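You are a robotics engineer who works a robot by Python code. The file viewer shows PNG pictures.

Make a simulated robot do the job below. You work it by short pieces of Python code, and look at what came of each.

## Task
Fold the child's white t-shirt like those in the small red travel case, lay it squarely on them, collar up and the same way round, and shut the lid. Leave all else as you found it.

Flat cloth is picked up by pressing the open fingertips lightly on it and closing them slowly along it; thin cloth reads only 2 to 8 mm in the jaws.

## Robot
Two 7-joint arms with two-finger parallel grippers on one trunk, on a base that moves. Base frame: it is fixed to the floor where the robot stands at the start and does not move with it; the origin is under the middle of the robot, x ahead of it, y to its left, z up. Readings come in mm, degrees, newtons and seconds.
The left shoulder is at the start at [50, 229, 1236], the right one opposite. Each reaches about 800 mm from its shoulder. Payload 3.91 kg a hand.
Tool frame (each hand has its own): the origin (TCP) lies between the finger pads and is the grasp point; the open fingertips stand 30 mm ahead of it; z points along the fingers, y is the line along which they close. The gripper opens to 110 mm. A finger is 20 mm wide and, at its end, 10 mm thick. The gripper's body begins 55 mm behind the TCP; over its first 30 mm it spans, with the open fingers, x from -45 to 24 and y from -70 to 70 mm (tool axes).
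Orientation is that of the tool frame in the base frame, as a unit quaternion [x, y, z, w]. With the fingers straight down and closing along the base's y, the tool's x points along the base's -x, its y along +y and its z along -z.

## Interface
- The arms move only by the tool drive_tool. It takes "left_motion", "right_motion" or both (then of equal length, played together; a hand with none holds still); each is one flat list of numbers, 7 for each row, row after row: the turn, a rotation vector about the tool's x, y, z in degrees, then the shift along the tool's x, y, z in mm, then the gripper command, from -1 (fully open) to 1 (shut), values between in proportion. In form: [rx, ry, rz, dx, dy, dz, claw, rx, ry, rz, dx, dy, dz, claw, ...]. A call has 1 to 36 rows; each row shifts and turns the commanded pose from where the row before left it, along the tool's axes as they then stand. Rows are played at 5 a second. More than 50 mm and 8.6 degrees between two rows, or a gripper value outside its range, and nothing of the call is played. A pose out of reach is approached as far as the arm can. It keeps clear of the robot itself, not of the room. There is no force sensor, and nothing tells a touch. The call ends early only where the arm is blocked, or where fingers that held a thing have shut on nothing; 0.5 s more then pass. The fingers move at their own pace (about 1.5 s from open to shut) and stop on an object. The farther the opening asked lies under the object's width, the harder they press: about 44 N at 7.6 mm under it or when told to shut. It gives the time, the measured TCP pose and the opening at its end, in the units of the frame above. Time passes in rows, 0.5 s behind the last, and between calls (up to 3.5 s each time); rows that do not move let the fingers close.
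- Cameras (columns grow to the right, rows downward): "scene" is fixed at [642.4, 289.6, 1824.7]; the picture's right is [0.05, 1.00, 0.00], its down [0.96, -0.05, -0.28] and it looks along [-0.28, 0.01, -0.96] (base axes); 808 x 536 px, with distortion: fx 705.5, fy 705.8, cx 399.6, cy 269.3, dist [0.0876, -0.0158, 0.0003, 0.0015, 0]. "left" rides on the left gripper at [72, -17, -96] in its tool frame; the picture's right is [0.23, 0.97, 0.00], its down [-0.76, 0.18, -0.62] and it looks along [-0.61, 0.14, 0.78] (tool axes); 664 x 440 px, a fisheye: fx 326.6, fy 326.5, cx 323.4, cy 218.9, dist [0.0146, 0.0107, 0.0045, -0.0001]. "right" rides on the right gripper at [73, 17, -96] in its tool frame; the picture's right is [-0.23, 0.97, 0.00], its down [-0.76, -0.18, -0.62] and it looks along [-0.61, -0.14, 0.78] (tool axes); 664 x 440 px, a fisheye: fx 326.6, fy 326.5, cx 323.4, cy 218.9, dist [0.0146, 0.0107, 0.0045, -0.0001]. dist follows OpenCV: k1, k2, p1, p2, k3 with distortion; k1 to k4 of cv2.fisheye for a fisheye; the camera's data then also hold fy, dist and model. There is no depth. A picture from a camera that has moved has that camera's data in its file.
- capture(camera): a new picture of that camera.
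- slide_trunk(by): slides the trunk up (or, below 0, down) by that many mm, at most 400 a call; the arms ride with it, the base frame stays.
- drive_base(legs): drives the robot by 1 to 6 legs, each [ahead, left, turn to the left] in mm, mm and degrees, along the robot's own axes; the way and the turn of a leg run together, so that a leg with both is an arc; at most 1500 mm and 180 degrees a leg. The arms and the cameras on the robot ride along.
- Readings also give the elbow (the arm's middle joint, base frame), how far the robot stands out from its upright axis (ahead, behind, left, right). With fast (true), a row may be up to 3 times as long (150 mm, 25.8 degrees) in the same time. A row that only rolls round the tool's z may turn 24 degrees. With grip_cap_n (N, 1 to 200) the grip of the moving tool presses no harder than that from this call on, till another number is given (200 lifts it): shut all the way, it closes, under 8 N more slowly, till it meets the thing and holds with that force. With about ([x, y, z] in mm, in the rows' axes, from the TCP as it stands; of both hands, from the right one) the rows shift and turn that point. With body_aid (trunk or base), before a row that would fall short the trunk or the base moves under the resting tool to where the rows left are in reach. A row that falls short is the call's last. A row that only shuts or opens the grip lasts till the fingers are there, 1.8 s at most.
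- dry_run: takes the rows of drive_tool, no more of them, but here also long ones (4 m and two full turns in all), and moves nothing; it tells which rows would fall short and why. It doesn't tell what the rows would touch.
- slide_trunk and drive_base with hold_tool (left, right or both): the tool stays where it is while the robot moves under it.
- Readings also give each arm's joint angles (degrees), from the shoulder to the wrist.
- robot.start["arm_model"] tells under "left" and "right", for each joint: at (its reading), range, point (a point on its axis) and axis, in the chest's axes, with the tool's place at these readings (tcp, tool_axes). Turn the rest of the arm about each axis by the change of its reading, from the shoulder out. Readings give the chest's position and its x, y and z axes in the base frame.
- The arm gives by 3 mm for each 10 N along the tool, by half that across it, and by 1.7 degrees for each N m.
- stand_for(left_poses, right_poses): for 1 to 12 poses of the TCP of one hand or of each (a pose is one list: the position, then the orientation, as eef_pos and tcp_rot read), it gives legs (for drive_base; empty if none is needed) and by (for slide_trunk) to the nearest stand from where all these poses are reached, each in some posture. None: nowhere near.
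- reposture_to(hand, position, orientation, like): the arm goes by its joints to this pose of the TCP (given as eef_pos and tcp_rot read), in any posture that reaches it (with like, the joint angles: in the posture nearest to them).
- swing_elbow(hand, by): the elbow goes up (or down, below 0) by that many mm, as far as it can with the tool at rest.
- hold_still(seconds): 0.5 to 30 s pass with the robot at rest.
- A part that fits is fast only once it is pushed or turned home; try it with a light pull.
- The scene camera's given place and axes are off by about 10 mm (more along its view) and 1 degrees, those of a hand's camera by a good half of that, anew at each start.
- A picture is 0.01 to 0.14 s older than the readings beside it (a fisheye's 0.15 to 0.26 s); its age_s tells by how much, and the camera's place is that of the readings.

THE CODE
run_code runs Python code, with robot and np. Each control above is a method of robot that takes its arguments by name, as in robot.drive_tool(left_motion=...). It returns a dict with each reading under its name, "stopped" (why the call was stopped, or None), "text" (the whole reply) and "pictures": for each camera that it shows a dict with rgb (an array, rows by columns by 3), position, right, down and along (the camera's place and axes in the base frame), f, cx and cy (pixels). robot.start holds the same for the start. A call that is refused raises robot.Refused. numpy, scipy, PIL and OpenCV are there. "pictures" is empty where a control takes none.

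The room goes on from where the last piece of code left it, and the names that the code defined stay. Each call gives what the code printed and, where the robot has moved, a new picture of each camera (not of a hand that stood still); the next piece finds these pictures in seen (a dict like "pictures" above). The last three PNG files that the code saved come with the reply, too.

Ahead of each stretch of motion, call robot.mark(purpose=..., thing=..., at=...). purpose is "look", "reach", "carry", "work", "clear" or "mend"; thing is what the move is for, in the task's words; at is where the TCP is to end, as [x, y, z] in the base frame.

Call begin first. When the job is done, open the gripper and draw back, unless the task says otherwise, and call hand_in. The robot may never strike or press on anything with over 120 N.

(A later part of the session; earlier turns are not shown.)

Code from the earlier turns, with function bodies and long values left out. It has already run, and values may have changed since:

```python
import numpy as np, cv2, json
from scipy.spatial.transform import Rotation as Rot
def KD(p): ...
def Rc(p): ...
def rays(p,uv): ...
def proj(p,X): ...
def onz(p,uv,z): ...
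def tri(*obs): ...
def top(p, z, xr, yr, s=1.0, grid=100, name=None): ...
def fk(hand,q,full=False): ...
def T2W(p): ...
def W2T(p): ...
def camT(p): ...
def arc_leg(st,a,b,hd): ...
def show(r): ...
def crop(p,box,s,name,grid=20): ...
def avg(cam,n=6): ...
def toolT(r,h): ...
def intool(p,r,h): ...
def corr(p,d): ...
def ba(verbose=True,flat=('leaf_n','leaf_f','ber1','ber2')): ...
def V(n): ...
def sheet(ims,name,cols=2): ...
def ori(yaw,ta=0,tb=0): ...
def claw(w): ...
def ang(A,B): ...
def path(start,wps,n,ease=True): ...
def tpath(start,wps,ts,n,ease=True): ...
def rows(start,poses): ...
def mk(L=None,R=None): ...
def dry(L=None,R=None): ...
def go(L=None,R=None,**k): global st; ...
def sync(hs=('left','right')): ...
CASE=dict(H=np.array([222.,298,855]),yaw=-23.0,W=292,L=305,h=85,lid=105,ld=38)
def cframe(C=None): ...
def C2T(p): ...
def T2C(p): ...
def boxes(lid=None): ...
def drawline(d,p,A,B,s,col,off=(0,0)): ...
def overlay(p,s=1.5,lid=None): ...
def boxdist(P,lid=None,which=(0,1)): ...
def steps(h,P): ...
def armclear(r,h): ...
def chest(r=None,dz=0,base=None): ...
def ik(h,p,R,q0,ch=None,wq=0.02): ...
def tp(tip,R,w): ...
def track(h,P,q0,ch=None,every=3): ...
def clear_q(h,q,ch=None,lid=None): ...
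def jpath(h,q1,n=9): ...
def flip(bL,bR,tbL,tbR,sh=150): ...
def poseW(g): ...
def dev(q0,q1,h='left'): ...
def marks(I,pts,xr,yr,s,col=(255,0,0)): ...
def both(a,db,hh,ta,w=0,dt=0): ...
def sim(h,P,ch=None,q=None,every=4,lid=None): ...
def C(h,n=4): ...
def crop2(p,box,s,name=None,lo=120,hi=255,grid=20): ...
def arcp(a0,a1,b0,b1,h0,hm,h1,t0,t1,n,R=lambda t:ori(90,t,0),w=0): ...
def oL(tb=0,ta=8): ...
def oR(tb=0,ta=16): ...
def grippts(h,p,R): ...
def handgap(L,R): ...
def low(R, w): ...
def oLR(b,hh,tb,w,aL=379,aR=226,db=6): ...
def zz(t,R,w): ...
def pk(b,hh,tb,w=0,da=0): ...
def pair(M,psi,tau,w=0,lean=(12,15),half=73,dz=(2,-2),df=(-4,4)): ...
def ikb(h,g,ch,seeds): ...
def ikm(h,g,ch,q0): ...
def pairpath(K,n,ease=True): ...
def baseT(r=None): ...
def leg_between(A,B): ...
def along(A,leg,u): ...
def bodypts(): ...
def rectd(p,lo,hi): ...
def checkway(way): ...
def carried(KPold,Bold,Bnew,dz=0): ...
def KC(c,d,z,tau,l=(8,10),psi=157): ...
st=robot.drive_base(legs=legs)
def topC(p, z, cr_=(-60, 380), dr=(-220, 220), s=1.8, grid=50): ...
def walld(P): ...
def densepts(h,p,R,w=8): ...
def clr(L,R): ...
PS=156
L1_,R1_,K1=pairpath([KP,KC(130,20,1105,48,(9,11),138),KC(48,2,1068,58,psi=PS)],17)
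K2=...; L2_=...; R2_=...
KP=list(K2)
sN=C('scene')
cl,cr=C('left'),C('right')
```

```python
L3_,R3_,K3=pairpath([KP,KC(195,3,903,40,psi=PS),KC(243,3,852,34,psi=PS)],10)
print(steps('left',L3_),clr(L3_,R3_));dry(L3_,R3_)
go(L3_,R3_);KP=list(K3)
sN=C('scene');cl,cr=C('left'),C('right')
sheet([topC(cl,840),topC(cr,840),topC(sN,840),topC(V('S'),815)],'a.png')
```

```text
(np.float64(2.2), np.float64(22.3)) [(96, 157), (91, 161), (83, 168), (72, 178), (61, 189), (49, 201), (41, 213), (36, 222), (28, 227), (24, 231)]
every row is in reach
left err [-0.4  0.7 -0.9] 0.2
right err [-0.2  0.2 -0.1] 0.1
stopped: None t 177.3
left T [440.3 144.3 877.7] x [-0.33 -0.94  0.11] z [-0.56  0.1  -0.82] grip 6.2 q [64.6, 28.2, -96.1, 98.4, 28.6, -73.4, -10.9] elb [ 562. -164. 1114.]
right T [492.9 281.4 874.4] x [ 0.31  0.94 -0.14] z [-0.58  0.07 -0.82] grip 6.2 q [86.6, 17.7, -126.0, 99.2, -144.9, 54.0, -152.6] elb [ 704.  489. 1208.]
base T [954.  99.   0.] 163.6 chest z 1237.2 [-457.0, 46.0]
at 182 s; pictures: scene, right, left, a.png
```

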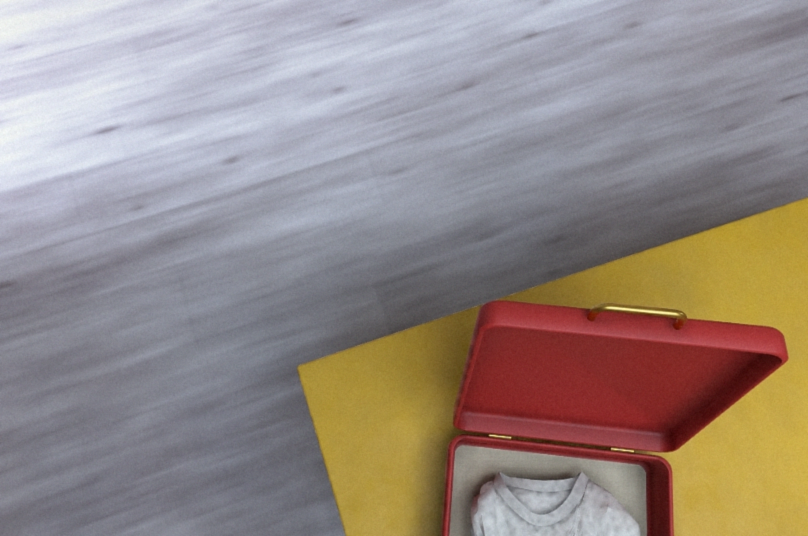

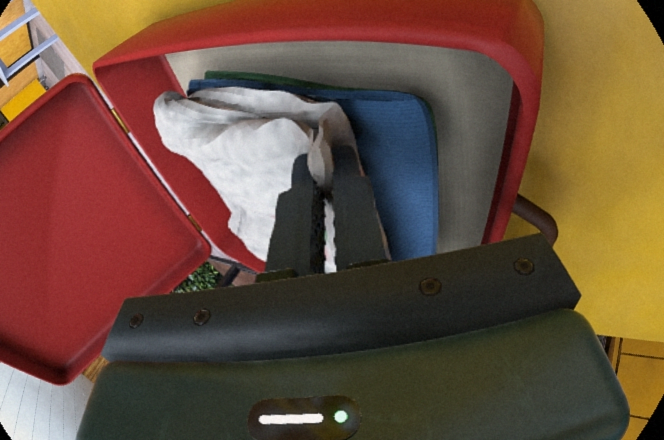

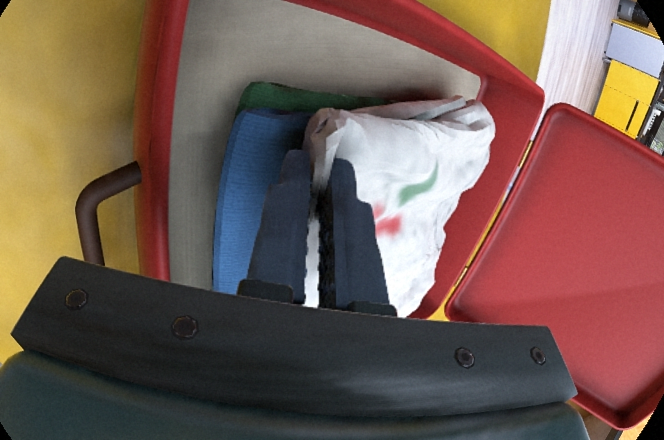

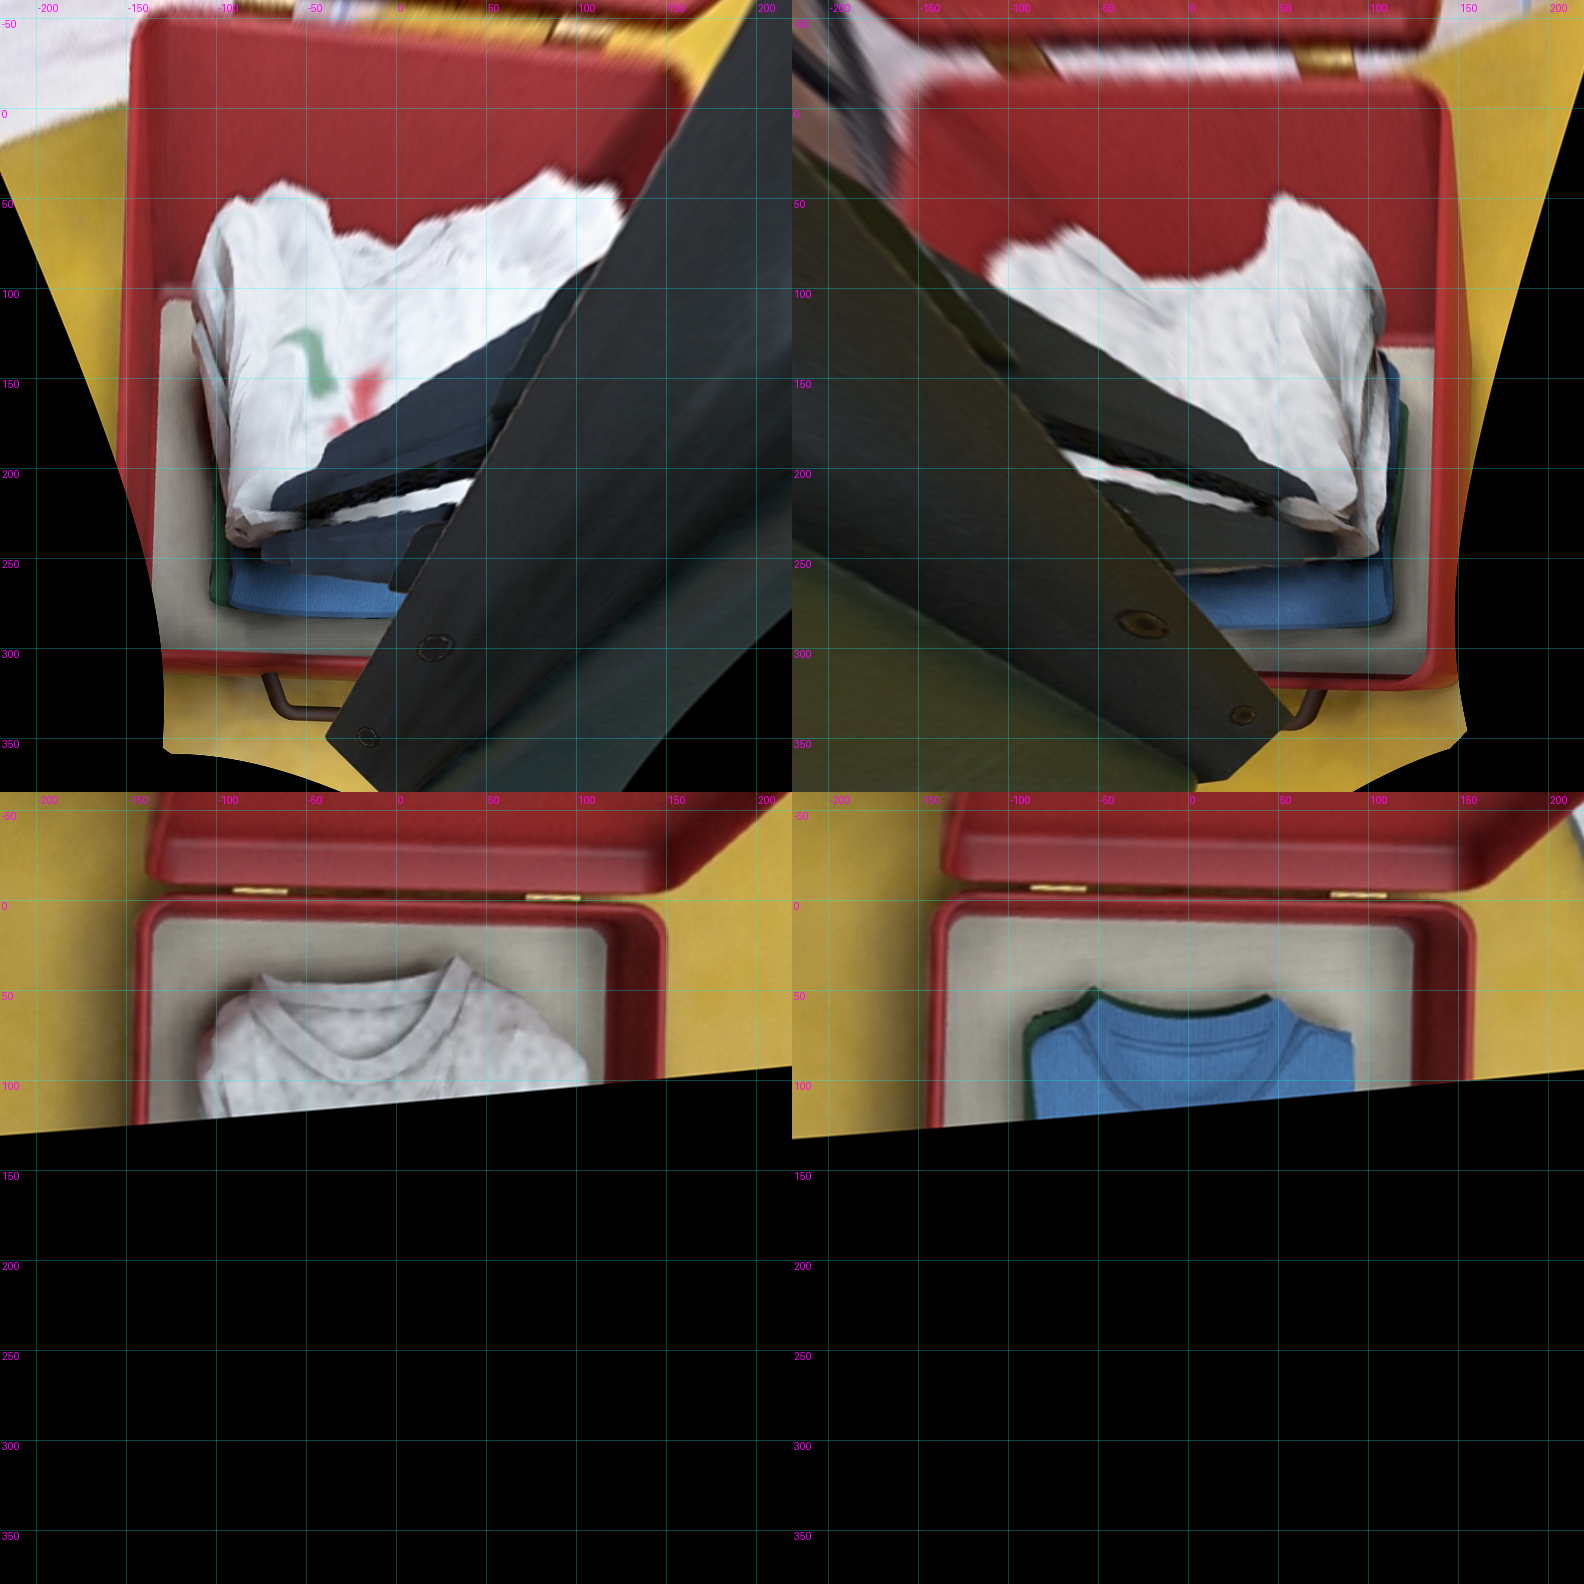

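```python
def pp(c,d,z,tau,w):return pair(C2T([c,d,z]),PS,tau,w,lean=(8,10))
K=[(246,4,850,33,0),(250,5,847,31,0),(253,5,845,29,0),(254,5,844,28,0),(254,5,844,28,18),(256,5,849,28,22),(260,5,858,28,24),(266,5,872,28,26),(273,5,890,28,28),(278,5,915,28,30)]
P=[pp(*k) for k in K];Lp=[p[0] for p in P];Rp=[p[1] for p in P];print(clr(Lp,Rp))
sim('left',Lp,every=5);sim('right',Rp,every=5);dry(Lp,Rp)
crop2(cl,(180,60,520,330),3.5,'a.png',20);crop2(cr,(130,50,470,320),3.5,'b.png',10,220)
```

```text
[(21, 234), (17, 237), (14, 240), (13, 241), (8, 237), (8, 237), (12, 240), (15, 246), (23, 254), (45, 263)]
  l [449. 142. 872.] [ 65.  27. -95.  97.  36. -75. -15.] 0.0 [ 560. -159. 1116.] [354.0, 190.0, 17.0]
  l [471. 133. 943.] [ 71.  31. -92. 110.  41. -84. -13.] 0.0 [ 553. -177. 1146.] [385.0, 265.0, 88.0]
left min clear 17.0 max err 0
  r [502. 280. 868.] [  87.   18. -126.   98. -137.   50. -157.] 0.0 [ 705.  490. 1212.] [420.0, 184.0, 13.0]
  r [524. 270. 939.] [  96.   21. -123.  110. -130.   57. -157.] 0.0 [ 714.  504. 1259.] [469.0, 258.0, 84.0]
right min clear 13.0 max err 0
every row is in reach
at 182 s; pictures: scene, a.png, b.png
```

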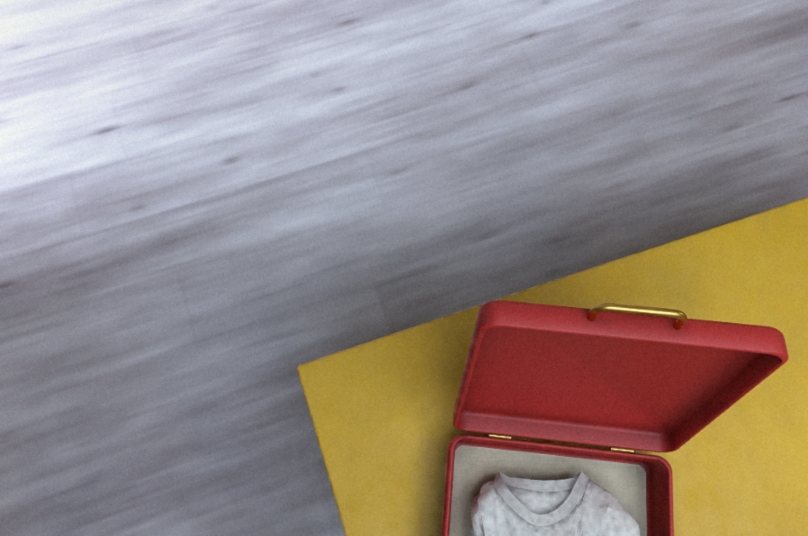

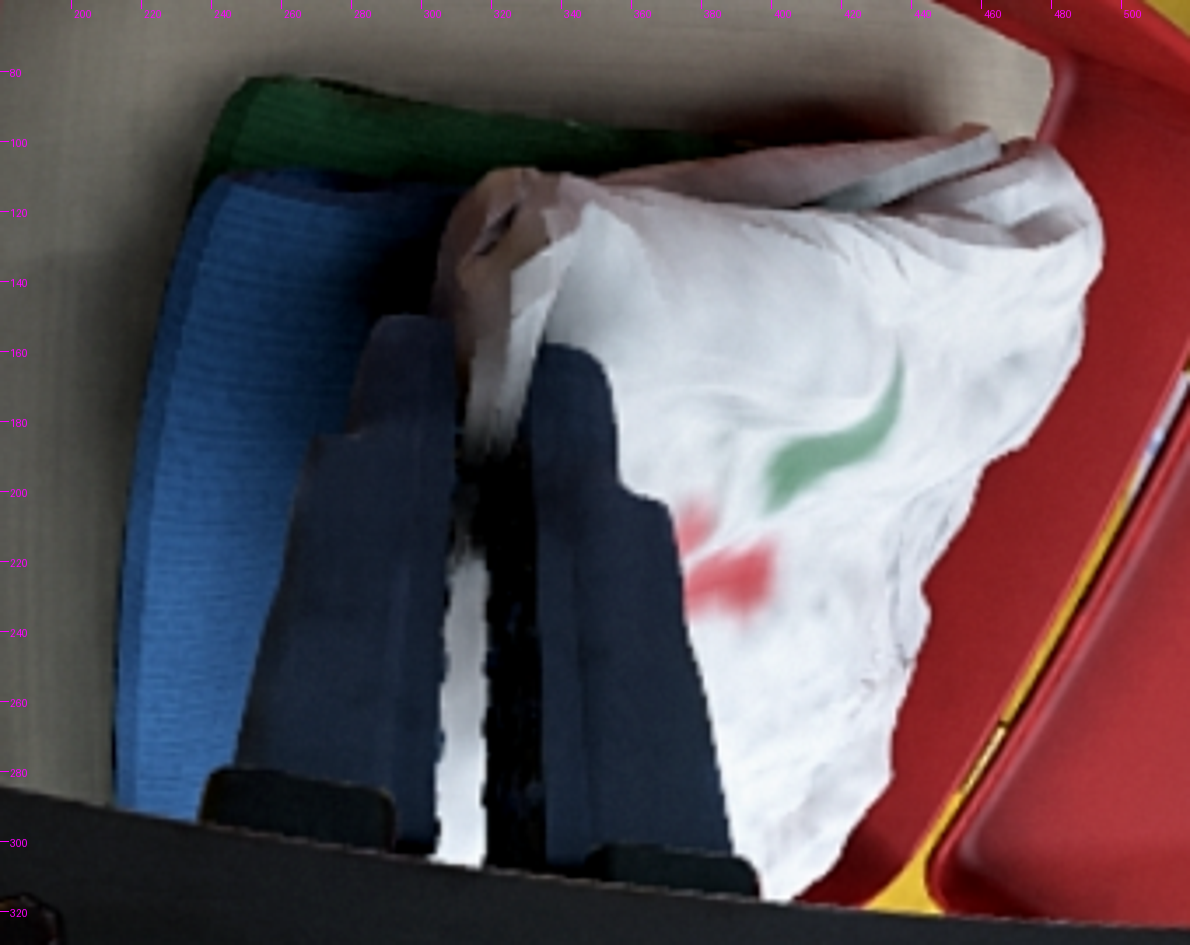

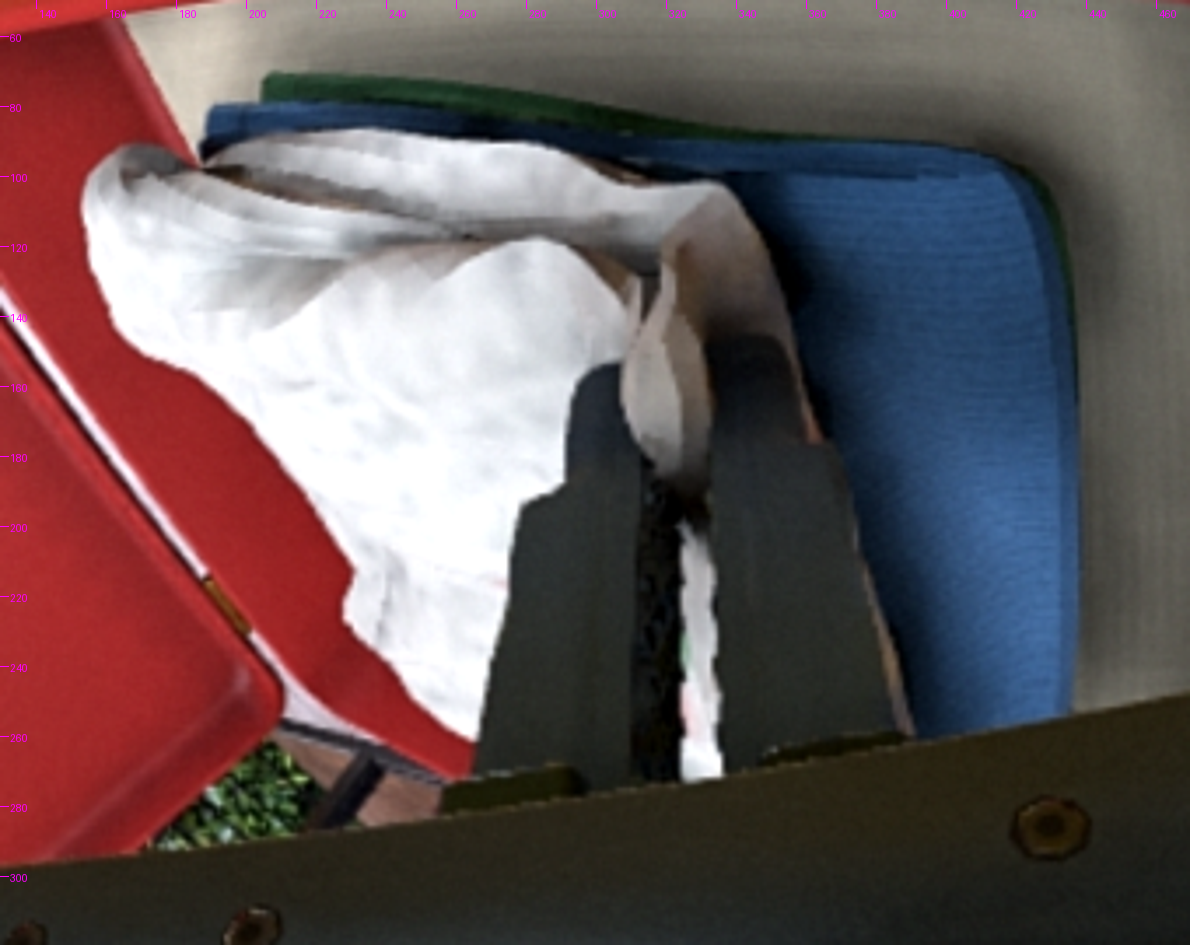

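```python
Lp+=path(Lp[-1],[pp(255,5,985,30,44)[0]],5);Rp+=path(Rp[-1],[pp(255,5,985,30,44)[1]],5);dry(Lp,Rp)
robot.mark(purpose='carry',thing="child's white t-shirt",at=T2W(Lp[3][0]).round().tolist())
go(Lp[:4],Rp[:4])
robot.mark(purpose='clear',thing="child's white t-shirt",at=T2W(Lp[-1][0]).round().tolist())
go(Lp[4:],Rp[4:])
sN=C('scene');cl,cr=C('left'),C('right')
sheet([topC(cl,835),topC(cr,835),topC(sN,835),topC(V('S'),815)],'a.png')
```

```text
every row is in reach
left err [-0.5  0.4  0.2] 0.2
right err [-0.1  0.   0. ] 0.1
stopped: None t 182.9
left T [448.7 142.6 872.4] x [-0.34 -0.93  0.13] z [-0.48  0.06 -0.87] grip 6.2 q [65.1, 27.2, -95.3, 96.8, 35.5, -74.9, -14.7] elb [ 560. -159. 1115.]
right T [501.5 279.8 868.1] x [ 0.33  0.93 -0.15] z [-0.49  0.03 -0.87] grip 6.2 q [87.4, 18.0, -126.0, 98.2, -136.5, 50.3, -157.3] elb [ 705.  490. 1212.]
base T [954.  99.   0.] 163.6 chest z 1237.2 [-457.0, 46.0]
left err [-0.5  0.2 -0. ] 0.1
right err [-0.   0.1  0.9] 0.1
stopped: None t 190.8
left T [ 450.4  141.6 1012.7] x [-0.34 -0.93  0.12] z [-0.51  0.08 -0.86] grip 42.1 q [77.3, 31.1, -86.9, 109.7, 47.8, -88.3, -17.2] elb [ 543. -173. 1177.]
right T [ 503.3  279.1 1009.5] x [ 0.32  0.94 -0.15] z [-0.52  0.04 -0.85] grip 45.1 q [105.1, 23.4, -119.5, 111.3, -120.3, 58.2, -164.0] elb [ 726.  510. 1303.]
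base T [954.  99.   0.] 163.6 chest z 1236.7 [-457.0, 46.0]
at 191 s; pictures: scene, right, left, a.png
```

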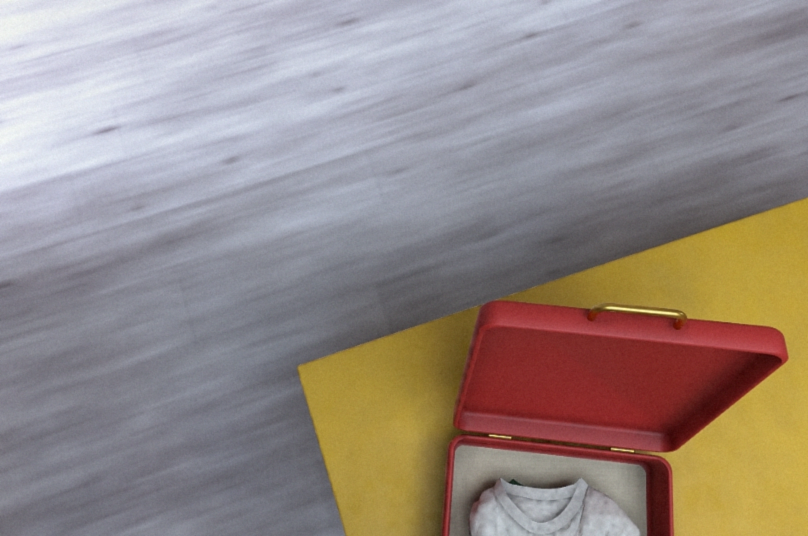

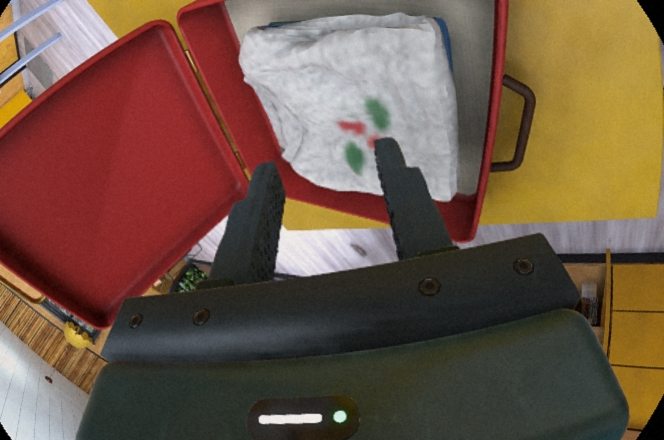

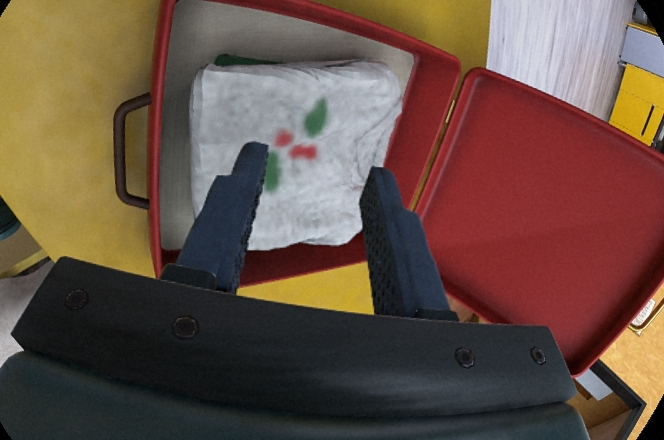

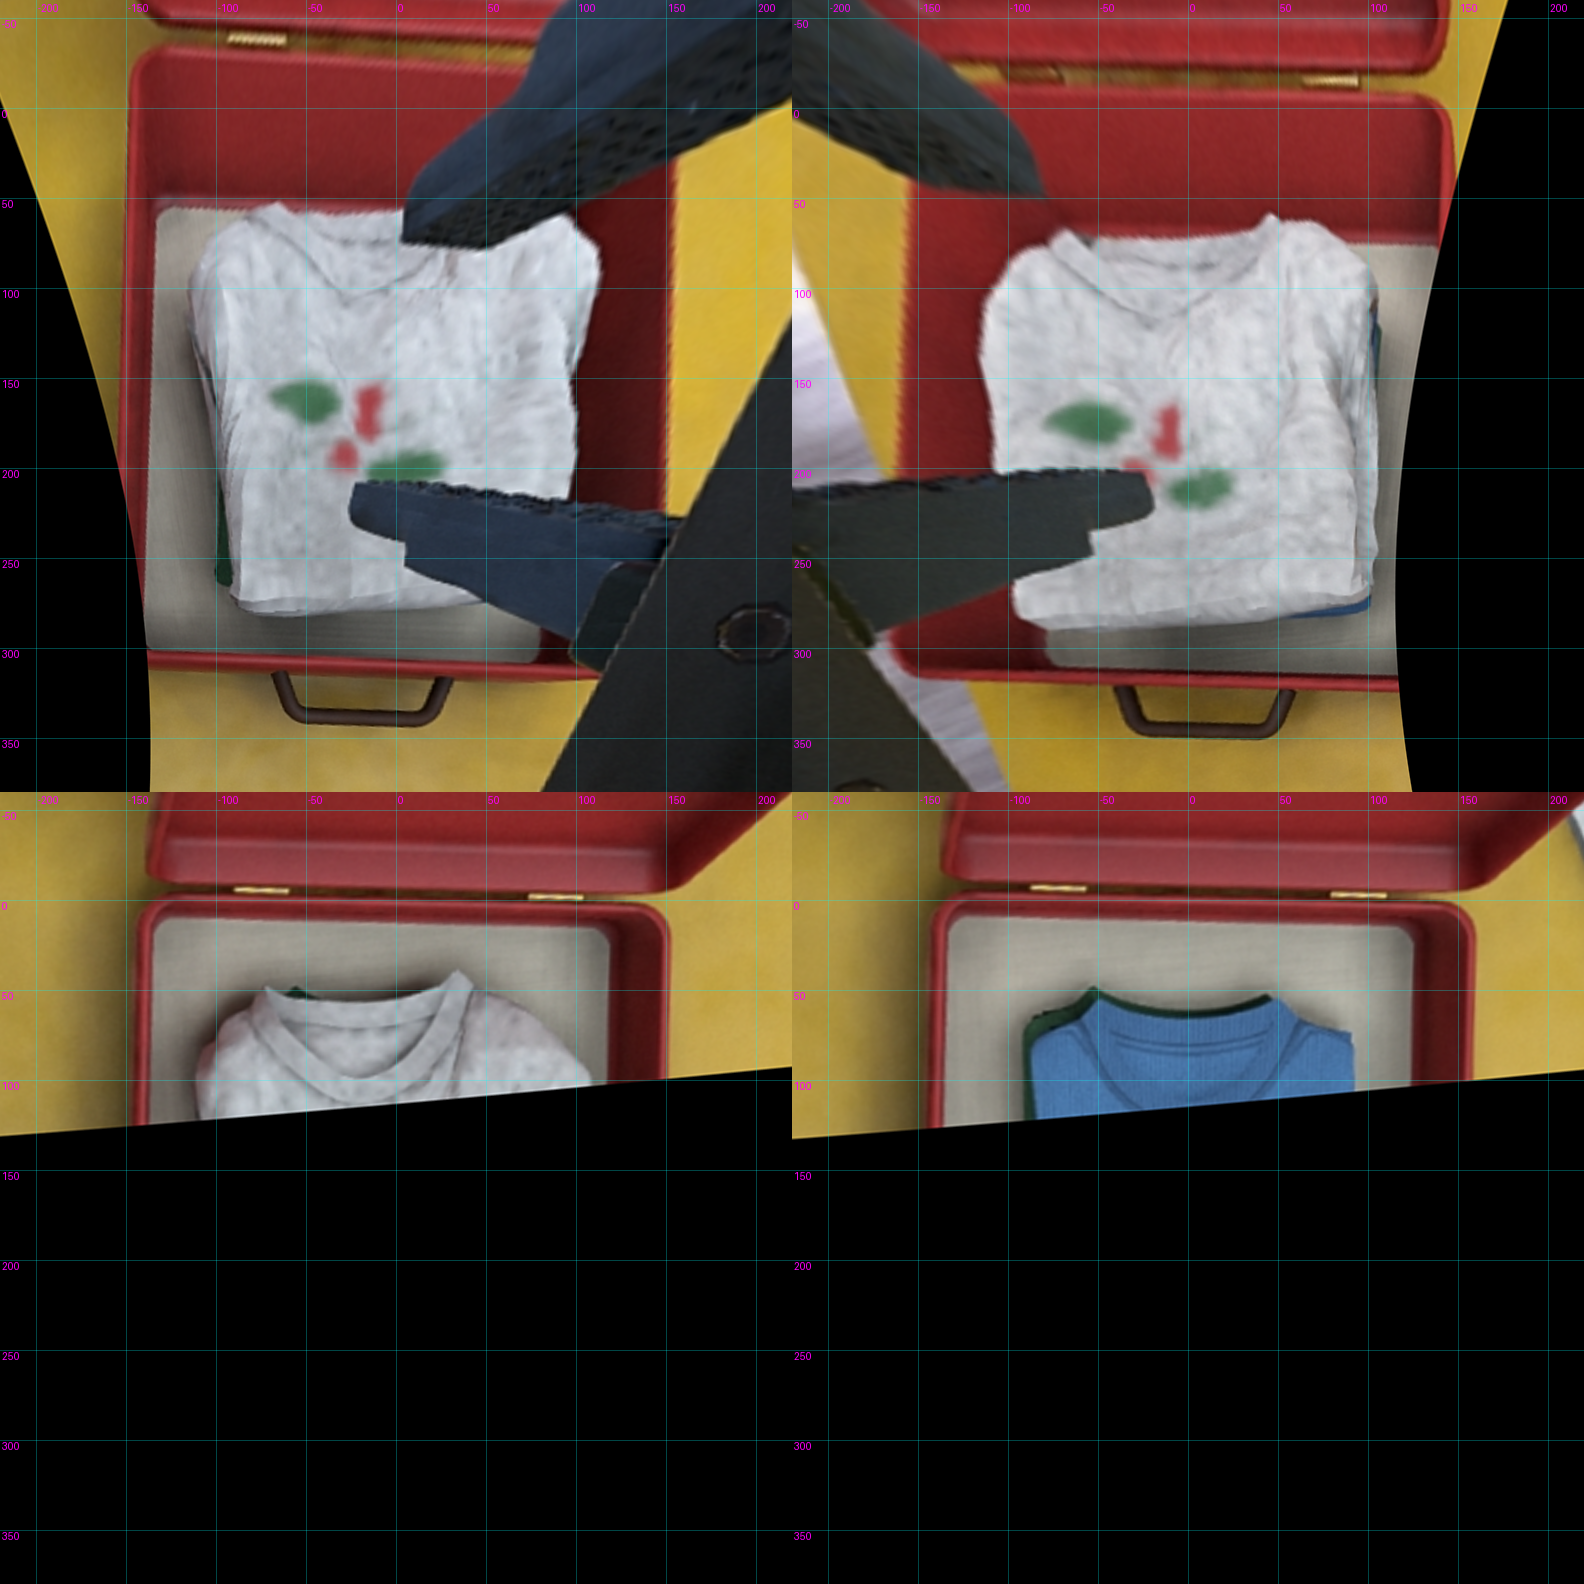

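```python
sN=C('scene',8);cl,cr=C('left',8),C('right',8)
crop2(cl,(170,30,440,280),4.4,'a.png',10,230,10);crop2(cr,(220,0,490,230),4.4,'b.png',10,240,10);crop2(sN,(440,430,680,536),6,'c.png',10,230,10)
```

```text
at 191 s; pictures: a.png, b.png, c.png
```

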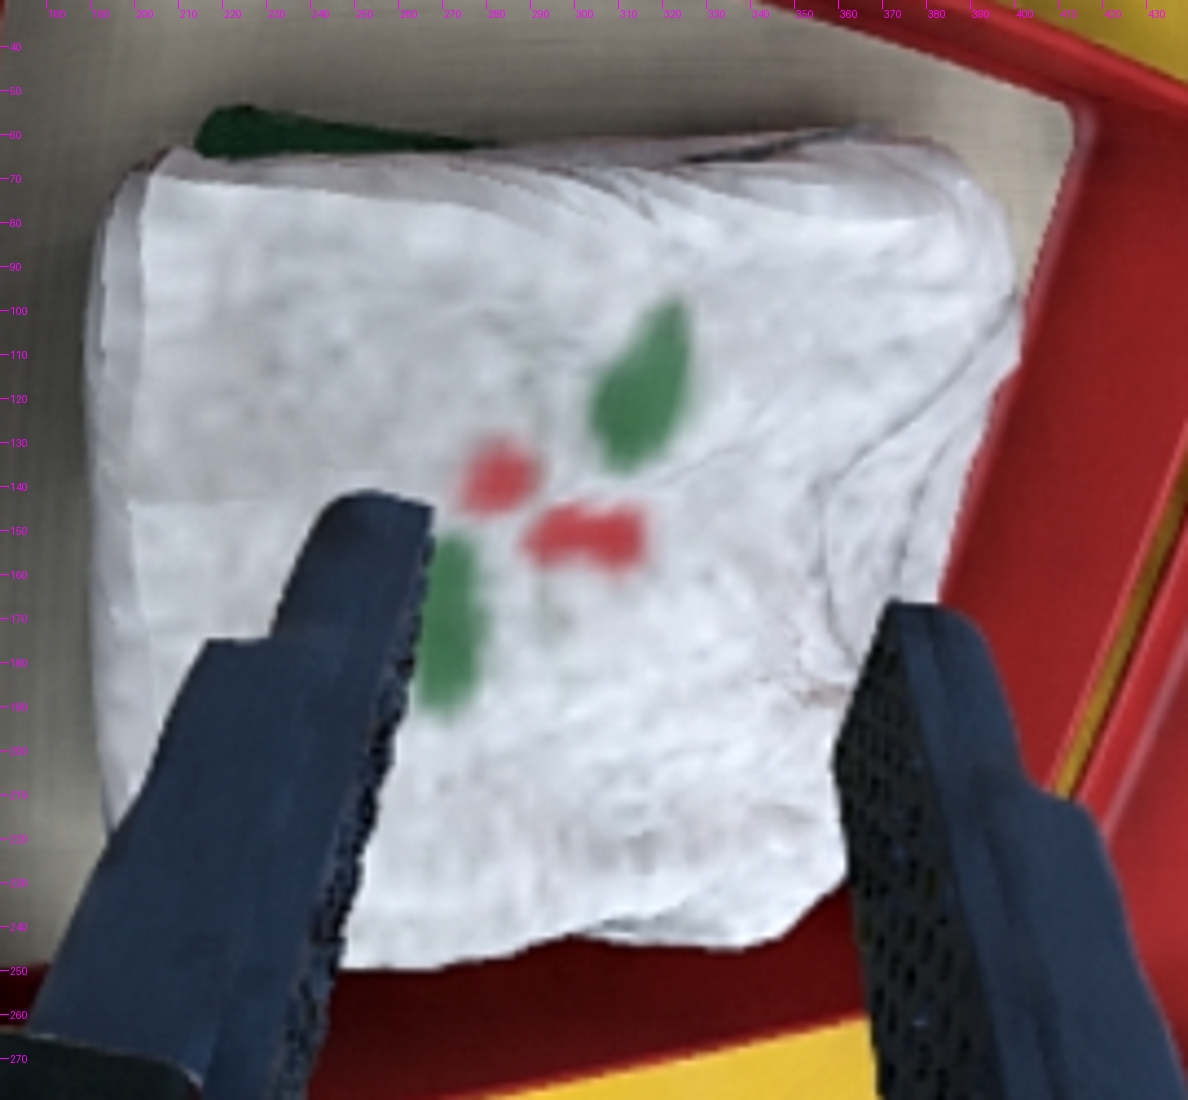

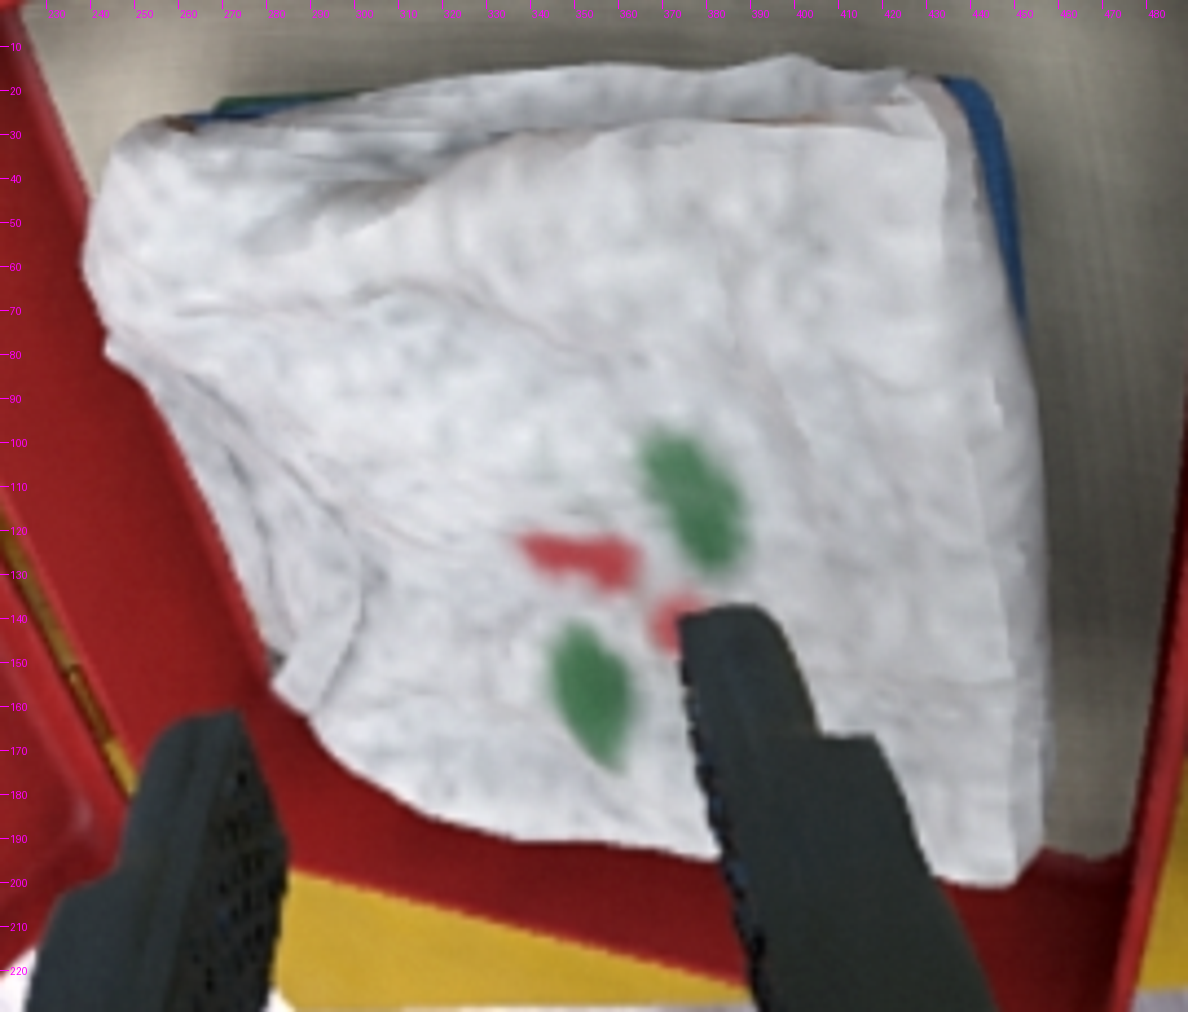

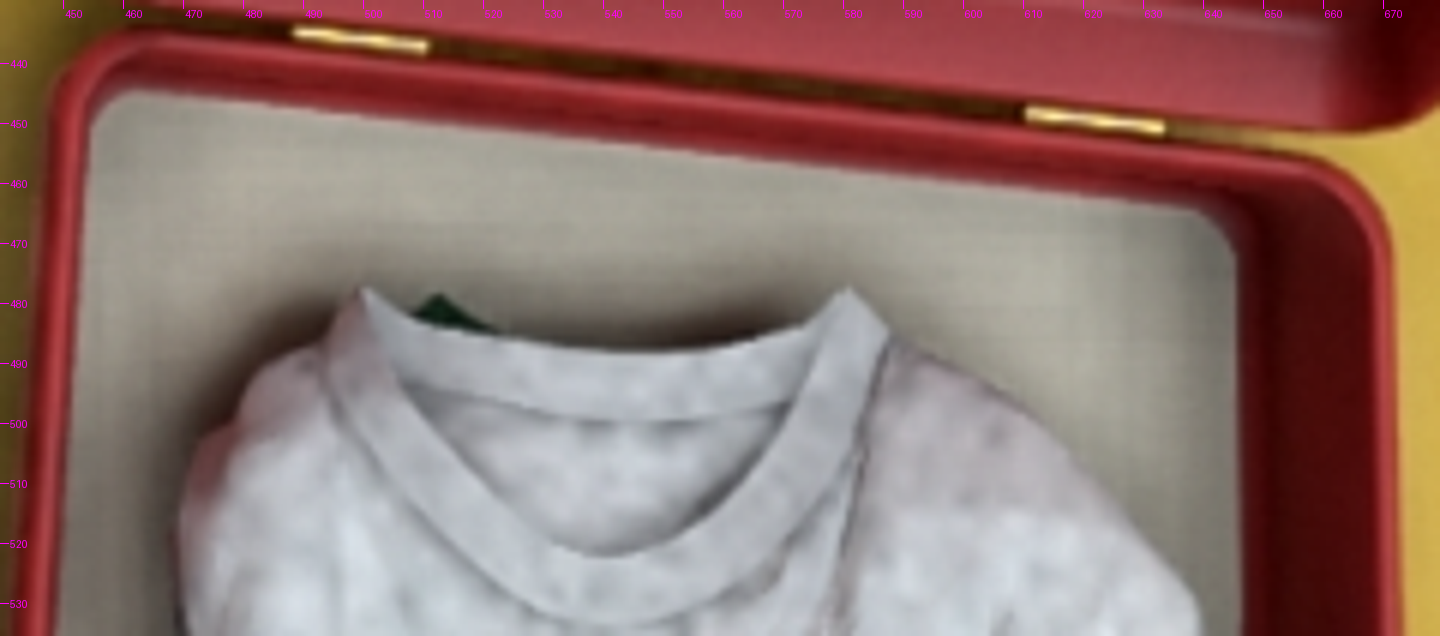

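```python
F={'leaf1':[(cl,(315,118)),(cr,(354,157))],'ber2':[(cl,(303,151)),(cr,(352,126))],'leaf2':[(cl,(271,171)),(cr,(377,113))],
'colL':[(cl,(401,111)),(cr,(281,155)),(sN,(500,477))],'colR':[(cr,(243,79)),(sN,(581,477))],'dip':[(cl,(357,150)),(cr,(302,132)),(sN,(540,533))],
'foldL':[(cl,(204,70)),(cr,(448,200))]}
for n,o in F.items():
    X,e=tri(*o);print(n,T2C(X).round(),e)
print('left edge',T2C(onz(cl,[(207,63),(250,64),(285,62),(330,60),(367,58),(385,64),(396,78)],818)).round()[:,:2].tolist())
print('right edge',T2C(onz(cr,[(425,15),(400,12),(360,14),(320,17),(285,24),(255,26),(245,32)],822)).round()[:,:2].tolist())
print('scene L/R',T2C(onz(sN,[(469,515),(478,494)],818)).round()[:,:2].tolist(),T2C(onz(sN,[(639,533),(612,499)],845)).round()[:,:2].tolist())
print('fold',T2C(onz(cl,[(190,90),(190,150),(193,210)],825)).round()[:,:2].tolist(),T2C(onz(cr,[(440,30),(455,100),(457,180)],825)).round()[:,:2].tolist())
print('blue/green',T2C(onz(cr,[(440,18),(452,70),(262,26)],805)).round()[:,:2].tolist(),T2C(onz(cl,[(219,54),(280,61)],792)).round()[:,:2].tolist())
```

```text
leaf1 [172. -52. 839.] [4.5, 4.5]
ber2 [173. -15. 831.] [4.8, 4.8]
leaf2 [205.   5. 832.] [4.7, 4.7]
colL [ 52. -71. 829.] [6.1, 8.2, 4.8]
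colR [ 38.  38. 817.] [0.7, 0.7]
dip [113. -21. 841.] [4.0, 5.4, 1.7]
foldL [278. -87. 841.] [4.0, 4.0]
left edge [[267.0, -90.0], [230.0, -92.0], [197.0, -97.0], [150.0, -106.0], [106.0, -115.0], [80.0, -114.0], [58.0, -101.0]]
right edge [[262.0, 99.0], [242.0, 102.0], [207.0, 102.0], [169.0, 102.0], [129.0, 99.0], [92.0, 102.0], [76.0, 98.0]]
scene L/R [[99.0, -110.0], [71.0, -99.0]] [[100.0, 105.0], [62.0, 72.0]]
fold [[281.0, -69.0], [278.0, -16.0], [274.0, 45.0]] [[273.0, 88.0], [284.0, 25.0], [288.0, -71.0]]
blue/green [[270.0, 92.0], [278.0, 44.0], [86.0, 96.0]] [[251.0, -96.0], [190.0, -95.0]]
at 191 s; pictures: none, as the robot has not moved
```

```python
print('rim inner',T2C(onz(cl,[(346,30),(380,41),(408,52)],855)).round().tolist())
print('rim outer',T2C(onz(cl,[(375,30),(410,41),(438,52)],855)).round().tolist())
print('scene rim inner',T2C(onz(sN,[(452,480),(449,530)],855)).round().tolist())
def lone(c,d,z,tau,lean,w):
    R=Rot.from_euler('z',PS+90,degrees=True).as_matrix()@oL(-tau,lean);return tp(C2T([c,d,z]),R,w)
N=[lone(135,-100,885,25,10,16),lone(116,-112,845,24,10,16),lone(103,-119,814,24,10,16),lone(103,-105,814,24,8,16),lone(104,-110,818,24,8,16),lone(135,-104,885,25,8,16)]
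for g in N:
    P=densepts('left',g[0],g[1],16);q=T2C(P);b=q[:88]
    print(walld(P).min().round(),'body low',b[b[:,2].argmin()].round(),'tips d',q[-24:,1].min().round(),q[-24:,1].max().round(),'tip z',q[:,2].min().round())
sim('left',N,every=1);
```

```text
rim inner [[165.0, -136.0, 855.0], [126.0, -134.0, 855.0], [88.0, -132.0, 855.0]]
rim outer [[135.0, -143.0, 855.0], [89.0, -143.0, 855.0], [44.0, -143.0, 855.0]]
scene rim inner [[56.0, -138.0, 855.0], [117.0, -139.0, 855.0]]
34.0 body low [232. -43. 924.] tips d -110.0 -75.0 tip z 877.0
13.0 body low [212. -55. 886.] tips d -122.0 -87.0 tip z 837.0
6.0 body low [199. -62. 855.] tips d -129.0 -94.0 tip z 806.0
19.0 body low [200. -50. 857.] tips d -115.0 -83.0 tip z 806.0
15.0 body low [201. -55. 861.] tips d -120.0 -88.0 tip z 810.0
31.0 body low [232. -49. 926.] tips d -114.0 -82.0 tip z 877.0
  l [324. 162. 912.] [ 72.  17. -89.  66.  50. -69. -38.] 0.0 [ 546. -101. 1143.] [340.0, 227.0, 57.0]
  l [301. 158. 872.] [ 69.  12. -89.  52.  51. -62. -45.] 0.0 [ 554.  -76. 1126.] [317.0, 188.0, 17.0]
  l [286. 157. 841.] [ 66.   7. -89.  40.  52. -56. -50.] 0.0 [ 563.  -50. 1113.] [300.0, 157.0, 0.0]
  l [292. 169. 841.] [ 66.   7. -88.  40.  53. -56. -51.] 0.0 [ 564.  -47. 1113.] [298.0, 158.0, 0.0]
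  l [290. 164. 845.] [ 67.   8. -88.  42.  53. -56. -51.] 0.0 [ 562.  -54. 1114.] [301.0, 162.0, 0.0]
  l [322. 157. 912.] [ 71.  19. -88.  67.  51. -68. -40.] 0.0 [ 546. -110. 1141.] [343.0, 227.0, 56.0]
left min clear 0.0 max err 0
at 191 s; pictures: none, as the robot has not moved
```

```python
print(show(st))
print(CASE)
```

```text
stopped: None t 190.8
left T [ 450.4  141.6 1012.7] x [-0.34 -0.93  0.12] z [-0.51  0.08 -0.86] grip 42.1 q [77.3, 31.1, -86.9, 109.7, 47.8, -88.3, -17.2] elb [ 543. -173. 1177.]
right T [ 503.3  279.1 1009.5] x [ 0.32  0.94 -0.15] z [-0.52  0.04 -0.85] grip 45.1 q [105.1, 23.4, -119.5, 111.3, -120.3, 58.2, -164.0] elb [ 726.  510. 1303.]
base T [954.  99.   0.] 163.6 chest z 1236.7 [-457.0, 46.0]
None
{'H': array([225., 307., 855.]), 'yaw': -23.0, 'W': 286, 'L': 305, 'h': 85, 'lid': 104.5, 'ld': 38}
at 191 s; pictures: none, as the robot has not moved
```

```python
from PIL import Image
ps=C('scene',6); pl=C('left',4); pr=C('right',4)
print(type(ps), ps.keys() if hasattr(ps,'keys') else None)
Image.fromarray(np.asarray(ps['rgb']).astype(np.uint8)).resize((1616,1072),Image.LANCZOS).save('s.png')
Image.fromarray(np.asarray(pl['rgb']).astype(np.uint8)).resize((1328,880),Image.LANCZOS).save('l.png')
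Image.fromarray(np.asarray(pr['rgb']).astype(np.uint8)).resize((1328,880),Image.LANCZOS).save('r.png')
```

```text
<class 'dict'> dict_keys(['position', 'right', 'down', 'along', 'f', 'cx', 'cy', 'fy', 'dist', 'model', 'age_s', 'rgb'])
at 191 s; pictures: s.png, l.png, r.png
```

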